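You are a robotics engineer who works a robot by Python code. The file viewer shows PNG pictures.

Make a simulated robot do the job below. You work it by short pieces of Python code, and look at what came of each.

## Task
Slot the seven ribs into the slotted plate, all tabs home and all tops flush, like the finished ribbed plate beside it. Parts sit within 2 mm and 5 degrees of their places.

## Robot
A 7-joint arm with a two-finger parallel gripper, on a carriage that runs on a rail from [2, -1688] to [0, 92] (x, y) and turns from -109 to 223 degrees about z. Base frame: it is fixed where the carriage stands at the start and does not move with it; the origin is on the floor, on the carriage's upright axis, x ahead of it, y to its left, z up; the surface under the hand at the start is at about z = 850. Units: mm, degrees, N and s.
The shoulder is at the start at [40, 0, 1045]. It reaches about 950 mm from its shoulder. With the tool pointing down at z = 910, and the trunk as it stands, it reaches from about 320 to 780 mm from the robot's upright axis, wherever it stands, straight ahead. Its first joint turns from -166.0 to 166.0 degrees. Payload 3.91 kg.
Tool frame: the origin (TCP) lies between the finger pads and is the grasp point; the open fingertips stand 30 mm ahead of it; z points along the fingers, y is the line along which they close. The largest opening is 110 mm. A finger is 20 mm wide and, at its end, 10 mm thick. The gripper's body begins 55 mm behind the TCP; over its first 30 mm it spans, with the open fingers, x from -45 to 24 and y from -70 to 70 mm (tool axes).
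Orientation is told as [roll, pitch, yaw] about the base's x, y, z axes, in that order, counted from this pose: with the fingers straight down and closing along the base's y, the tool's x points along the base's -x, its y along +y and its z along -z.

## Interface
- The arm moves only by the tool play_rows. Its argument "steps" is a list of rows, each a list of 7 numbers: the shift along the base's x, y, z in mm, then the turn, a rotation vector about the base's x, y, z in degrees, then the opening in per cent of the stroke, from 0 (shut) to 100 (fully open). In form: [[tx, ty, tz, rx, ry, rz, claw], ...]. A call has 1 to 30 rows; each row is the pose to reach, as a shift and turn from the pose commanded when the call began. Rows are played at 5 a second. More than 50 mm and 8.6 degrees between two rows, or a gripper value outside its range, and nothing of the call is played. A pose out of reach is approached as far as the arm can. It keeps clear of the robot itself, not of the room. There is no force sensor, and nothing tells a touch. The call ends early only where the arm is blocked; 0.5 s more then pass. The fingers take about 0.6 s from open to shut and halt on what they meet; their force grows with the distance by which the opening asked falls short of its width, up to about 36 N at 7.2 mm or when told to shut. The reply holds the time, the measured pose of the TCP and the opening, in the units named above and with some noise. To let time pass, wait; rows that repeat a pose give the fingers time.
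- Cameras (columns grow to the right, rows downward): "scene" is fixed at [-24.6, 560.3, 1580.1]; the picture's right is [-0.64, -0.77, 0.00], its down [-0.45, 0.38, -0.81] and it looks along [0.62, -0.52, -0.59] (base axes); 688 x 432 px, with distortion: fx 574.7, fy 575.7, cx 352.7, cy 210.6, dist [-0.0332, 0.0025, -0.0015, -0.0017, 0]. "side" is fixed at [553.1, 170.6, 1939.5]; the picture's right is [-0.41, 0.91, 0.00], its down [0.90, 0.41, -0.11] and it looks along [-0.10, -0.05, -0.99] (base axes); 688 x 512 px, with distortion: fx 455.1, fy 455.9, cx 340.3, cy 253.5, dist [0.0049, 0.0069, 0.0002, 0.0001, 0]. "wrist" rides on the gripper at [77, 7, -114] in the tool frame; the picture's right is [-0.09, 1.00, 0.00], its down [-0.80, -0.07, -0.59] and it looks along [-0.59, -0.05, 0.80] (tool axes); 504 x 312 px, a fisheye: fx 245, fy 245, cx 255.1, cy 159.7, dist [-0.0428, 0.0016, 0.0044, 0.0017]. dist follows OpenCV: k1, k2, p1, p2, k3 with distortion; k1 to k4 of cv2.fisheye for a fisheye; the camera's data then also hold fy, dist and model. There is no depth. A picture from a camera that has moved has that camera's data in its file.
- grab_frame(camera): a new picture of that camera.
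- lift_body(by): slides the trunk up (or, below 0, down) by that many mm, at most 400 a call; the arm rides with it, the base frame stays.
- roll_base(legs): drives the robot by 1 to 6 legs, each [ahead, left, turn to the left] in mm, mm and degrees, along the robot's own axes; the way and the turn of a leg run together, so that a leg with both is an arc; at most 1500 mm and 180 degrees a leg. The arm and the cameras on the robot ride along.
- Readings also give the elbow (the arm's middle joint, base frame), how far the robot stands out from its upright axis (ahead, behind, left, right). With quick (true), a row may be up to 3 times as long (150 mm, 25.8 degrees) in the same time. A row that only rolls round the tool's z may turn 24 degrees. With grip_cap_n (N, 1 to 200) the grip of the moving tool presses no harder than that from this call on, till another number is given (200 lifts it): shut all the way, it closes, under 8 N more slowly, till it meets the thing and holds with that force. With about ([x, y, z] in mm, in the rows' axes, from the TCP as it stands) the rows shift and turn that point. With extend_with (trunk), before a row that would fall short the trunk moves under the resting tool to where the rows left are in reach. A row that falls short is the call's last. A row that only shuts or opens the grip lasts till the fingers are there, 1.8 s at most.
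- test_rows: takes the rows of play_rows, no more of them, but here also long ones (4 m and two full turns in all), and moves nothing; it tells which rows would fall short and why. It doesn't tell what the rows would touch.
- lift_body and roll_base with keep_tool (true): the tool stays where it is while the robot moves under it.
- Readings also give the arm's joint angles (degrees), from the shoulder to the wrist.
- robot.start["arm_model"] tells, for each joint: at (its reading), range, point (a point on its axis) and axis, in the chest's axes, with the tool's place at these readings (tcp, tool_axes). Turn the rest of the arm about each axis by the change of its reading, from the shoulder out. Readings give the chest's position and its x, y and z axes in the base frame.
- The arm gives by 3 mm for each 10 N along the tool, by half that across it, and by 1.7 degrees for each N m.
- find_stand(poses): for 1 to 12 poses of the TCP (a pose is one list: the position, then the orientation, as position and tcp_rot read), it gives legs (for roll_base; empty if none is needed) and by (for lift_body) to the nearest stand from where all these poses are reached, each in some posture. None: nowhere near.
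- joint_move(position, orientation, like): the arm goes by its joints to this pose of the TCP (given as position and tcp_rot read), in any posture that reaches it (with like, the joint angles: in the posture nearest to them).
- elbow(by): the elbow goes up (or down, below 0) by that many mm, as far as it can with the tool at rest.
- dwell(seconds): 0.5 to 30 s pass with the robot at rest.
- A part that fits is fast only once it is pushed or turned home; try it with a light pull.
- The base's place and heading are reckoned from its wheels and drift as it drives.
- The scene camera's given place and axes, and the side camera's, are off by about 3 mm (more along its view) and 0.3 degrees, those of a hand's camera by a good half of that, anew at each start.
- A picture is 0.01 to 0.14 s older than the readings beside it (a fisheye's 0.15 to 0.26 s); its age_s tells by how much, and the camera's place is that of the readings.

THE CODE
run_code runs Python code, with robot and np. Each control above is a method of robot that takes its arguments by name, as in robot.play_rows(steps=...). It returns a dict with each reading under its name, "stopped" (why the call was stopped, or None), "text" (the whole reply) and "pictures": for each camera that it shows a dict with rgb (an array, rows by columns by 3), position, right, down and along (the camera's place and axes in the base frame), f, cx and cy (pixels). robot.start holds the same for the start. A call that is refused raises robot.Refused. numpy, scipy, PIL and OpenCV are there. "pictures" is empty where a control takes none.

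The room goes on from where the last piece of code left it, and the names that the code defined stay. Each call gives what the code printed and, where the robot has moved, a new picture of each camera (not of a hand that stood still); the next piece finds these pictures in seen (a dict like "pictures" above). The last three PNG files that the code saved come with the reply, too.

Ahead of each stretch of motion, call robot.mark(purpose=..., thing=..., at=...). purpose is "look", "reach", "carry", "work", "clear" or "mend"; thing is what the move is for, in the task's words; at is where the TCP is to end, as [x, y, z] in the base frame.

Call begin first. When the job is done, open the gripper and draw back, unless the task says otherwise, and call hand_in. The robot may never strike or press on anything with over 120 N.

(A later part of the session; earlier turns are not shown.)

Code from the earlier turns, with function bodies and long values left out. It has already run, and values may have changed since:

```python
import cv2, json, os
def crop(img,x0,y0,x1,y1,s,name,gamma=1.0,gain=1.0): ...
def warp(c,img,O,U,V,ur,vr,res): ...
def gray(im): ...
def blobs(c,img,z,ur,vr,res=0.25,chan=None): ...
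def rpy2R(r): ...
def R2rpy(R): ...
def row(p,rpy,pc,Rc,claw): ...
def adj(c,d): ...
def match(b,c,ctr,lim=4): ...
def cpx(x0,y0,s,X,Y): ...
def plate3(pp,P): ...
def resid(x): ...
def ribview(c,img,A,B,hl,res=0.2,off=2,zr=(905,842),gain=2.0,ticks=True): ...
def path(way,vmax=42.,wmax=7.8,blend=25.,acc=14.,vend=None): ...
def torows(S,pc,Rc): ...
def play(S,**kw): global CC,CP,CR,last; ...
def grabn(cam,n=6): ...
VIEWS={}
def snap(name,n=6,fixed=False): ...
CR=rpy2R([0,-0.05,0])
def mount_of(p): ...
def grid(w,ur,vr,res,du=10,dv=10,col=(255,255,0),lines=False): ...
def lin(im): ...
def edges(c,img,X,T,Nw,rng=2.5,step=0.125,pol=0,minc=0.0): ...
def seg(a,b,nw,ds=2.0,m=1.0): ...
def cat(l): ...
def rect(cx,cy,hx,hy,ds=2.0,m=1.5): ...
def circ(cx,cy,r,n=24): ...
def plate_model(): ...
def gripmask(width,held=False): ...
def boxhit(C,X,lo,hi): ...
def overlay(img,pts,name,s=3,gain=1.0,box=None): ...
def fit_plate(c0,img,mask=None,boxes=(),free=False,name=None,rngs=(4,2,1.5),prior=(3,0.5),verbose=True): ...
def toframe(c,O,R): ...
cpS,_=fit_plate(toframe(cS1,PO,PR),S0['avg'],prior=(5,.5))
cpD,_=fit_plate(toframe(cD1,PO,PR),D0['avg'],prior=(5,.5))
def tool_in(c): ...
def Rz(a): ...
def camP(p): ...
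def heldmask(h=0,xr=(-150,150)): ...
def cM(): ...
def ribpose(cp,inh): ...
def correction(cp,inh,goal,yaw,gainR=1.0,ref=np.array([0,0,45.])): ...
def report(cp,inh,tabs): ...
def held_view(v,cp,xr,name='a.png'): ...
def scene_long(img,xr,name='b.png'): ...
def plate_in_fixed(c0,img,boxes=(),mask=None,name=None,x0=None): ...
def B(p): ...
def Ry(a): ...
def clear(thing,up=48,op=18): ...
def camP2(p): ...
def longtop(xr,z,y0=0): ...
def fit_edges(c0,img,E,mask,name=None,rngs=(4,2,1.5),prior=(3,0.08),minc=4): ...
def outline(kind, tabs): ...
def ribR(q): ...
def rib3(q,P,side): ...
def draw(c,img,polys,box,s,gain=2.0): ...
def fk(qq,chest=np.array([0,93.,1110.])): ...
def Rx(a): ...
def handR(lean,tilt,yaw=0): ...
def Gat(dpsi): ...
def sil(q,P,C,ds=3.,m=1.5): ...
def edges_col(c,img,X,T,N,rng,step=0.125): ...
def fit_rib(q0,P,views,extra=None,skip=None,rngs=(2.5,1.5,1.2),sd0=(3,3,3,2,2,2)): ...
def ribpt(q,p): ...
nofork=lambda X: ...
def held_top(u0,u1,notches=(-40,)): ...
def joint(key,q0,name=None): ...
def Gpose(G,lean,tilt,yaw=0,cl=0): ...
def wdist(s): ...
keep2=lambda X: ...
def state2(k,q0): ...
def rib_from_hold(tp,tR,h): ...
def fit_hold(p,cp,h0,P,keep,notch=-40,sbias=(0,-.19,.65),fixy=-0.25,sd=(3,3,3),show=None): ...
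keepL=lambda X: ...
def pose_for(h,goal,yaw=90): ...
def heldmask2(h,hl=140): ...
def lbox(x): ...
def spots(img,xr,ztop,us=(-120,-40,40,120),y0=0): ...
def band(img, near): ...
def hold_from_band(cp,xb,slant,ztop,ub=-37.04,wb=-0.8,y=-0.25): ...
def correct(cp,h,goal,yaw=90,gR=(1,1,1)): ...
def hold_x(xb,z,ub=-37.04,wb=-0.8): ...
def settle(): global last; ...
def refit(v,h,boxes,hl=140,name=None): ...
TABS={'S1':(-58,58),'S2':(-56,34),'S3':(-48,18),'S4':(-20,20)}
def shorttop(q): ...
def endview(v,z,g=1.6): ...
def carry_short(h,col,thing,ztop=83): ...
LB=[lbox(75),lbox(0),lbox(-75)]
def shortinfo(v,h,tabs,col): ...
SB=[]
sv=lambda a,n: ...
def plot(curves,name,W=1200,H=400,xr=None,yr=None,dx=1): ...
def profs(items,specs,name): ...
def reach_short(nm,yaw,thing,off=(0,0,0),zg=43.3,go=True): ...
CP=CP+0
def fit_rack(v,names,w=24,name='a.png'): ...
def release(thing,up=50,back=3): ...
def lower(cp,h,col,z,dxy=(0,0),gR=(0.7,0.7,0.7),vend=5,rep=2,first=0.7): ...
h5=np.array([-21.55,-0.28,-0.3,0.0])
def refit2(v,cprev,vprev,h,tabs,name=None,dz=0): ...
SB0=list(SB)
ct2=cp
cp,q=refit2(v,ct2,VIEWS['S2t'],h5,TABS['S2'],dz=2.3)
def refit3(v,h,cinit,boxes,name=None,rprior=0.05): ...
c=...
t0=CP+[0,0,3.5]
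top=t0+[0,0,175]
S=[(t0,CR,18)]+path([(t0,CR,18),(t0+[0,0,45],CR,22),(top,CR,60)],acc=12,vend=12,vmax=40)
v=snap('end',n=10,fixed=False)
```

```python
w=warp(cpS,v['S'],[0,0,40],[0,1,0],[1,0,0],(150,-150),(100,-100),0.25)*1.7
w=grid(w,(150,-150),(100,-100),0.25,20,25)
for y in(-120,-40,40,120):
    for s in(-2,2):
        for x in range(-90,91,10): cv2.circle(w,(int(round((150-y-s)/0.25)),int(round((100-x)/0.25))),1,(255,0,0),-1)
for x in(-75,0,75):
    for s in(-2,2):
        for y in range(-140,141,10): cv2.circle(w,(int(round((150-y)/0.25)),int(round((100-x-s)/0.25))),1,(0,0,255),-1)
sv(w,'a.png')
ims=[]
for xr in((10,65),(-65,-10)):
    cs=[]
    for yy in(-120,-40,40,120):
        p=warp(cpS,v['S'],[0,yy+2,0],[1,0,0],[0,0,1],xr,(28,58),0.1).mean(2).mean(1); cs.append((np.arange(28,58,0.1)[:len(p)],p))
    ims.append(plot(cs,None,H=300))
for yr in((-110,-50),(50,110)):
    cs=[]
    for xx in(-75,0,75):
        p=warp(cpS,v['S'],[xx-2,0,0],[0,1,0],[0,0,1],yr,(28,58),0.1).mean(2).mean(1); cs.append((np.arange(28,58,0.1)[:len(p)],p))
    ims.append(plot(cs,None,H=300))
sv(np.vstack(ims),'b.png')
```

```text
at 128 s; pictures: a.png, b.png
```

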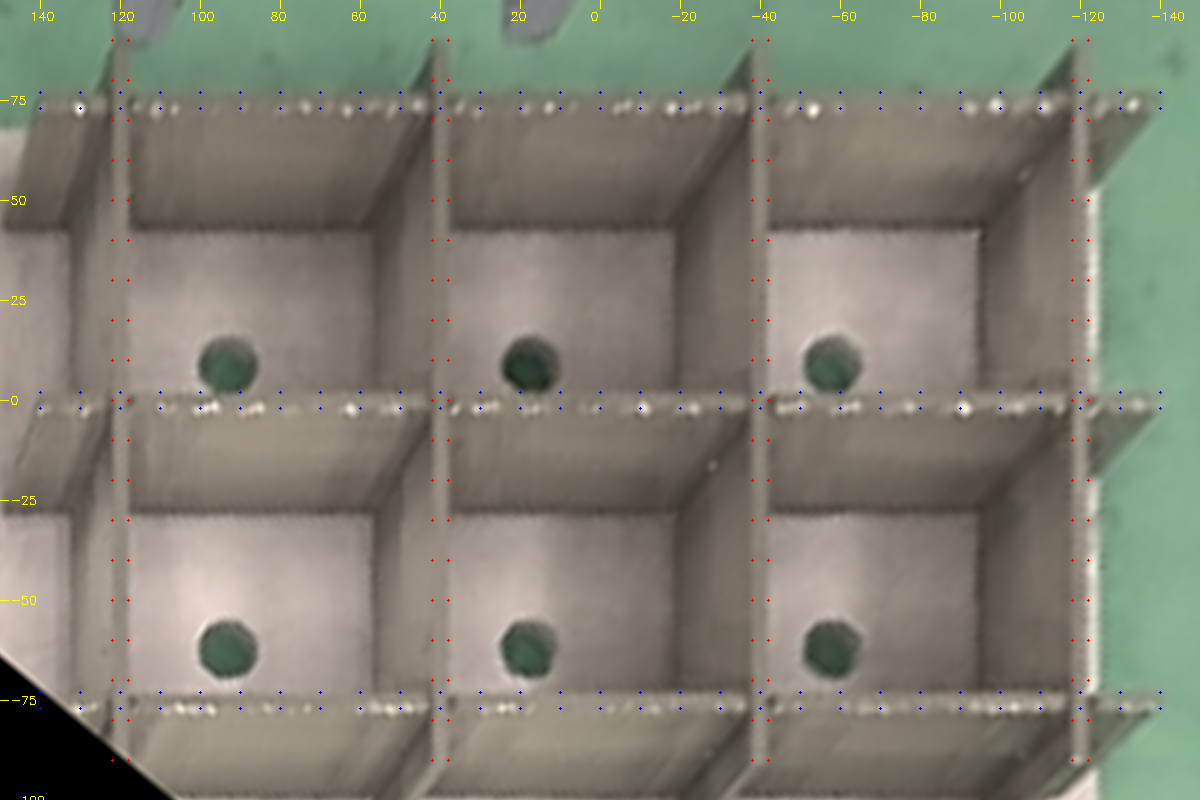

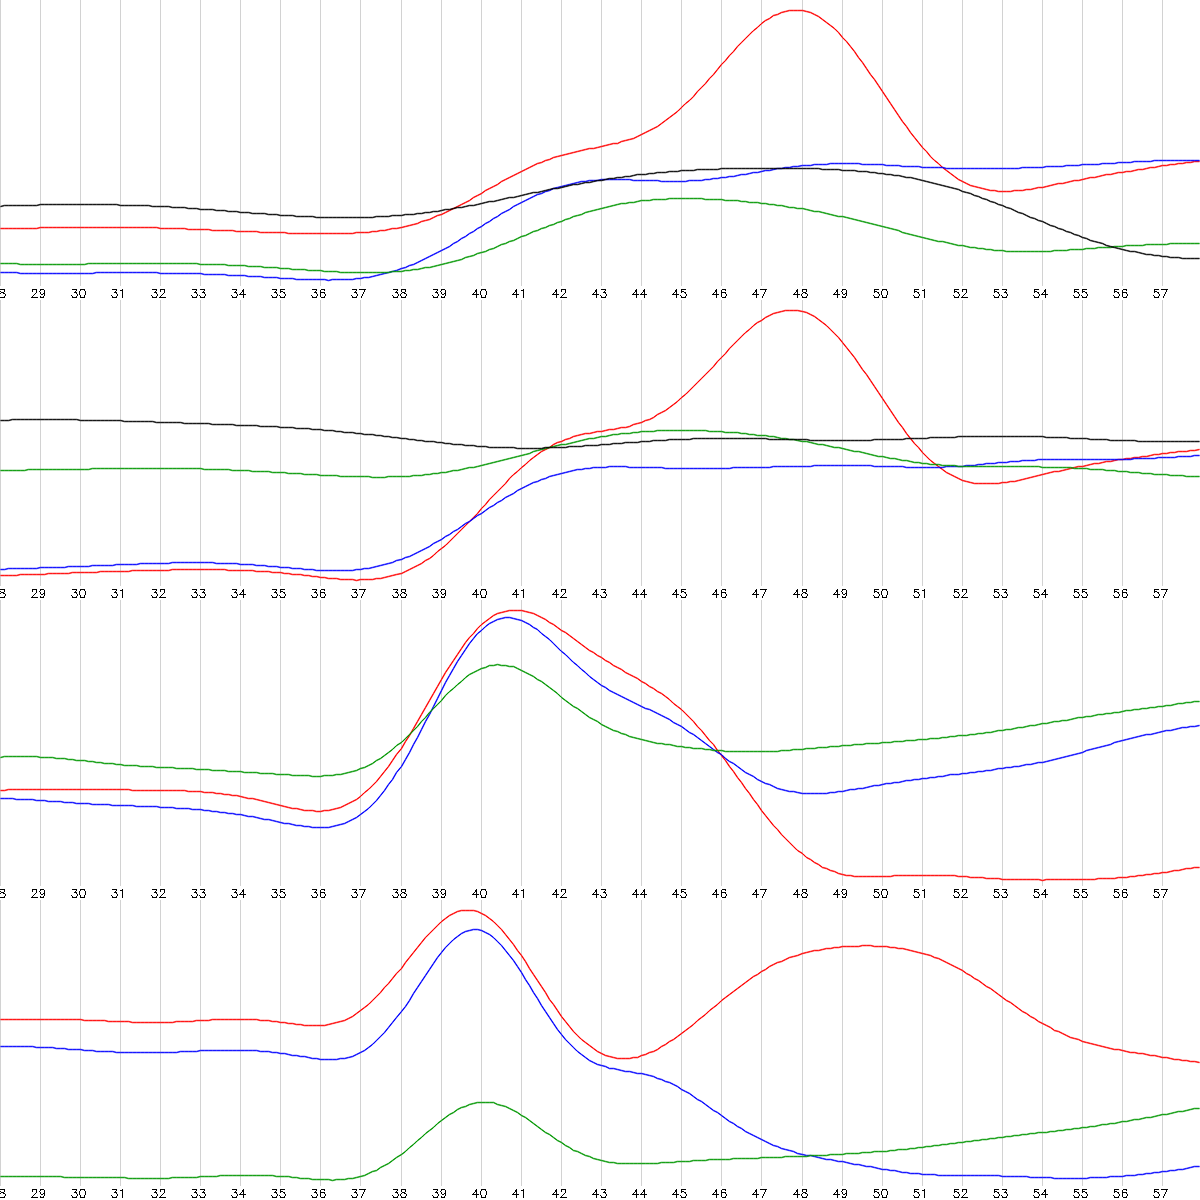

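Request:
hand_in()

```text
Handed in.
```

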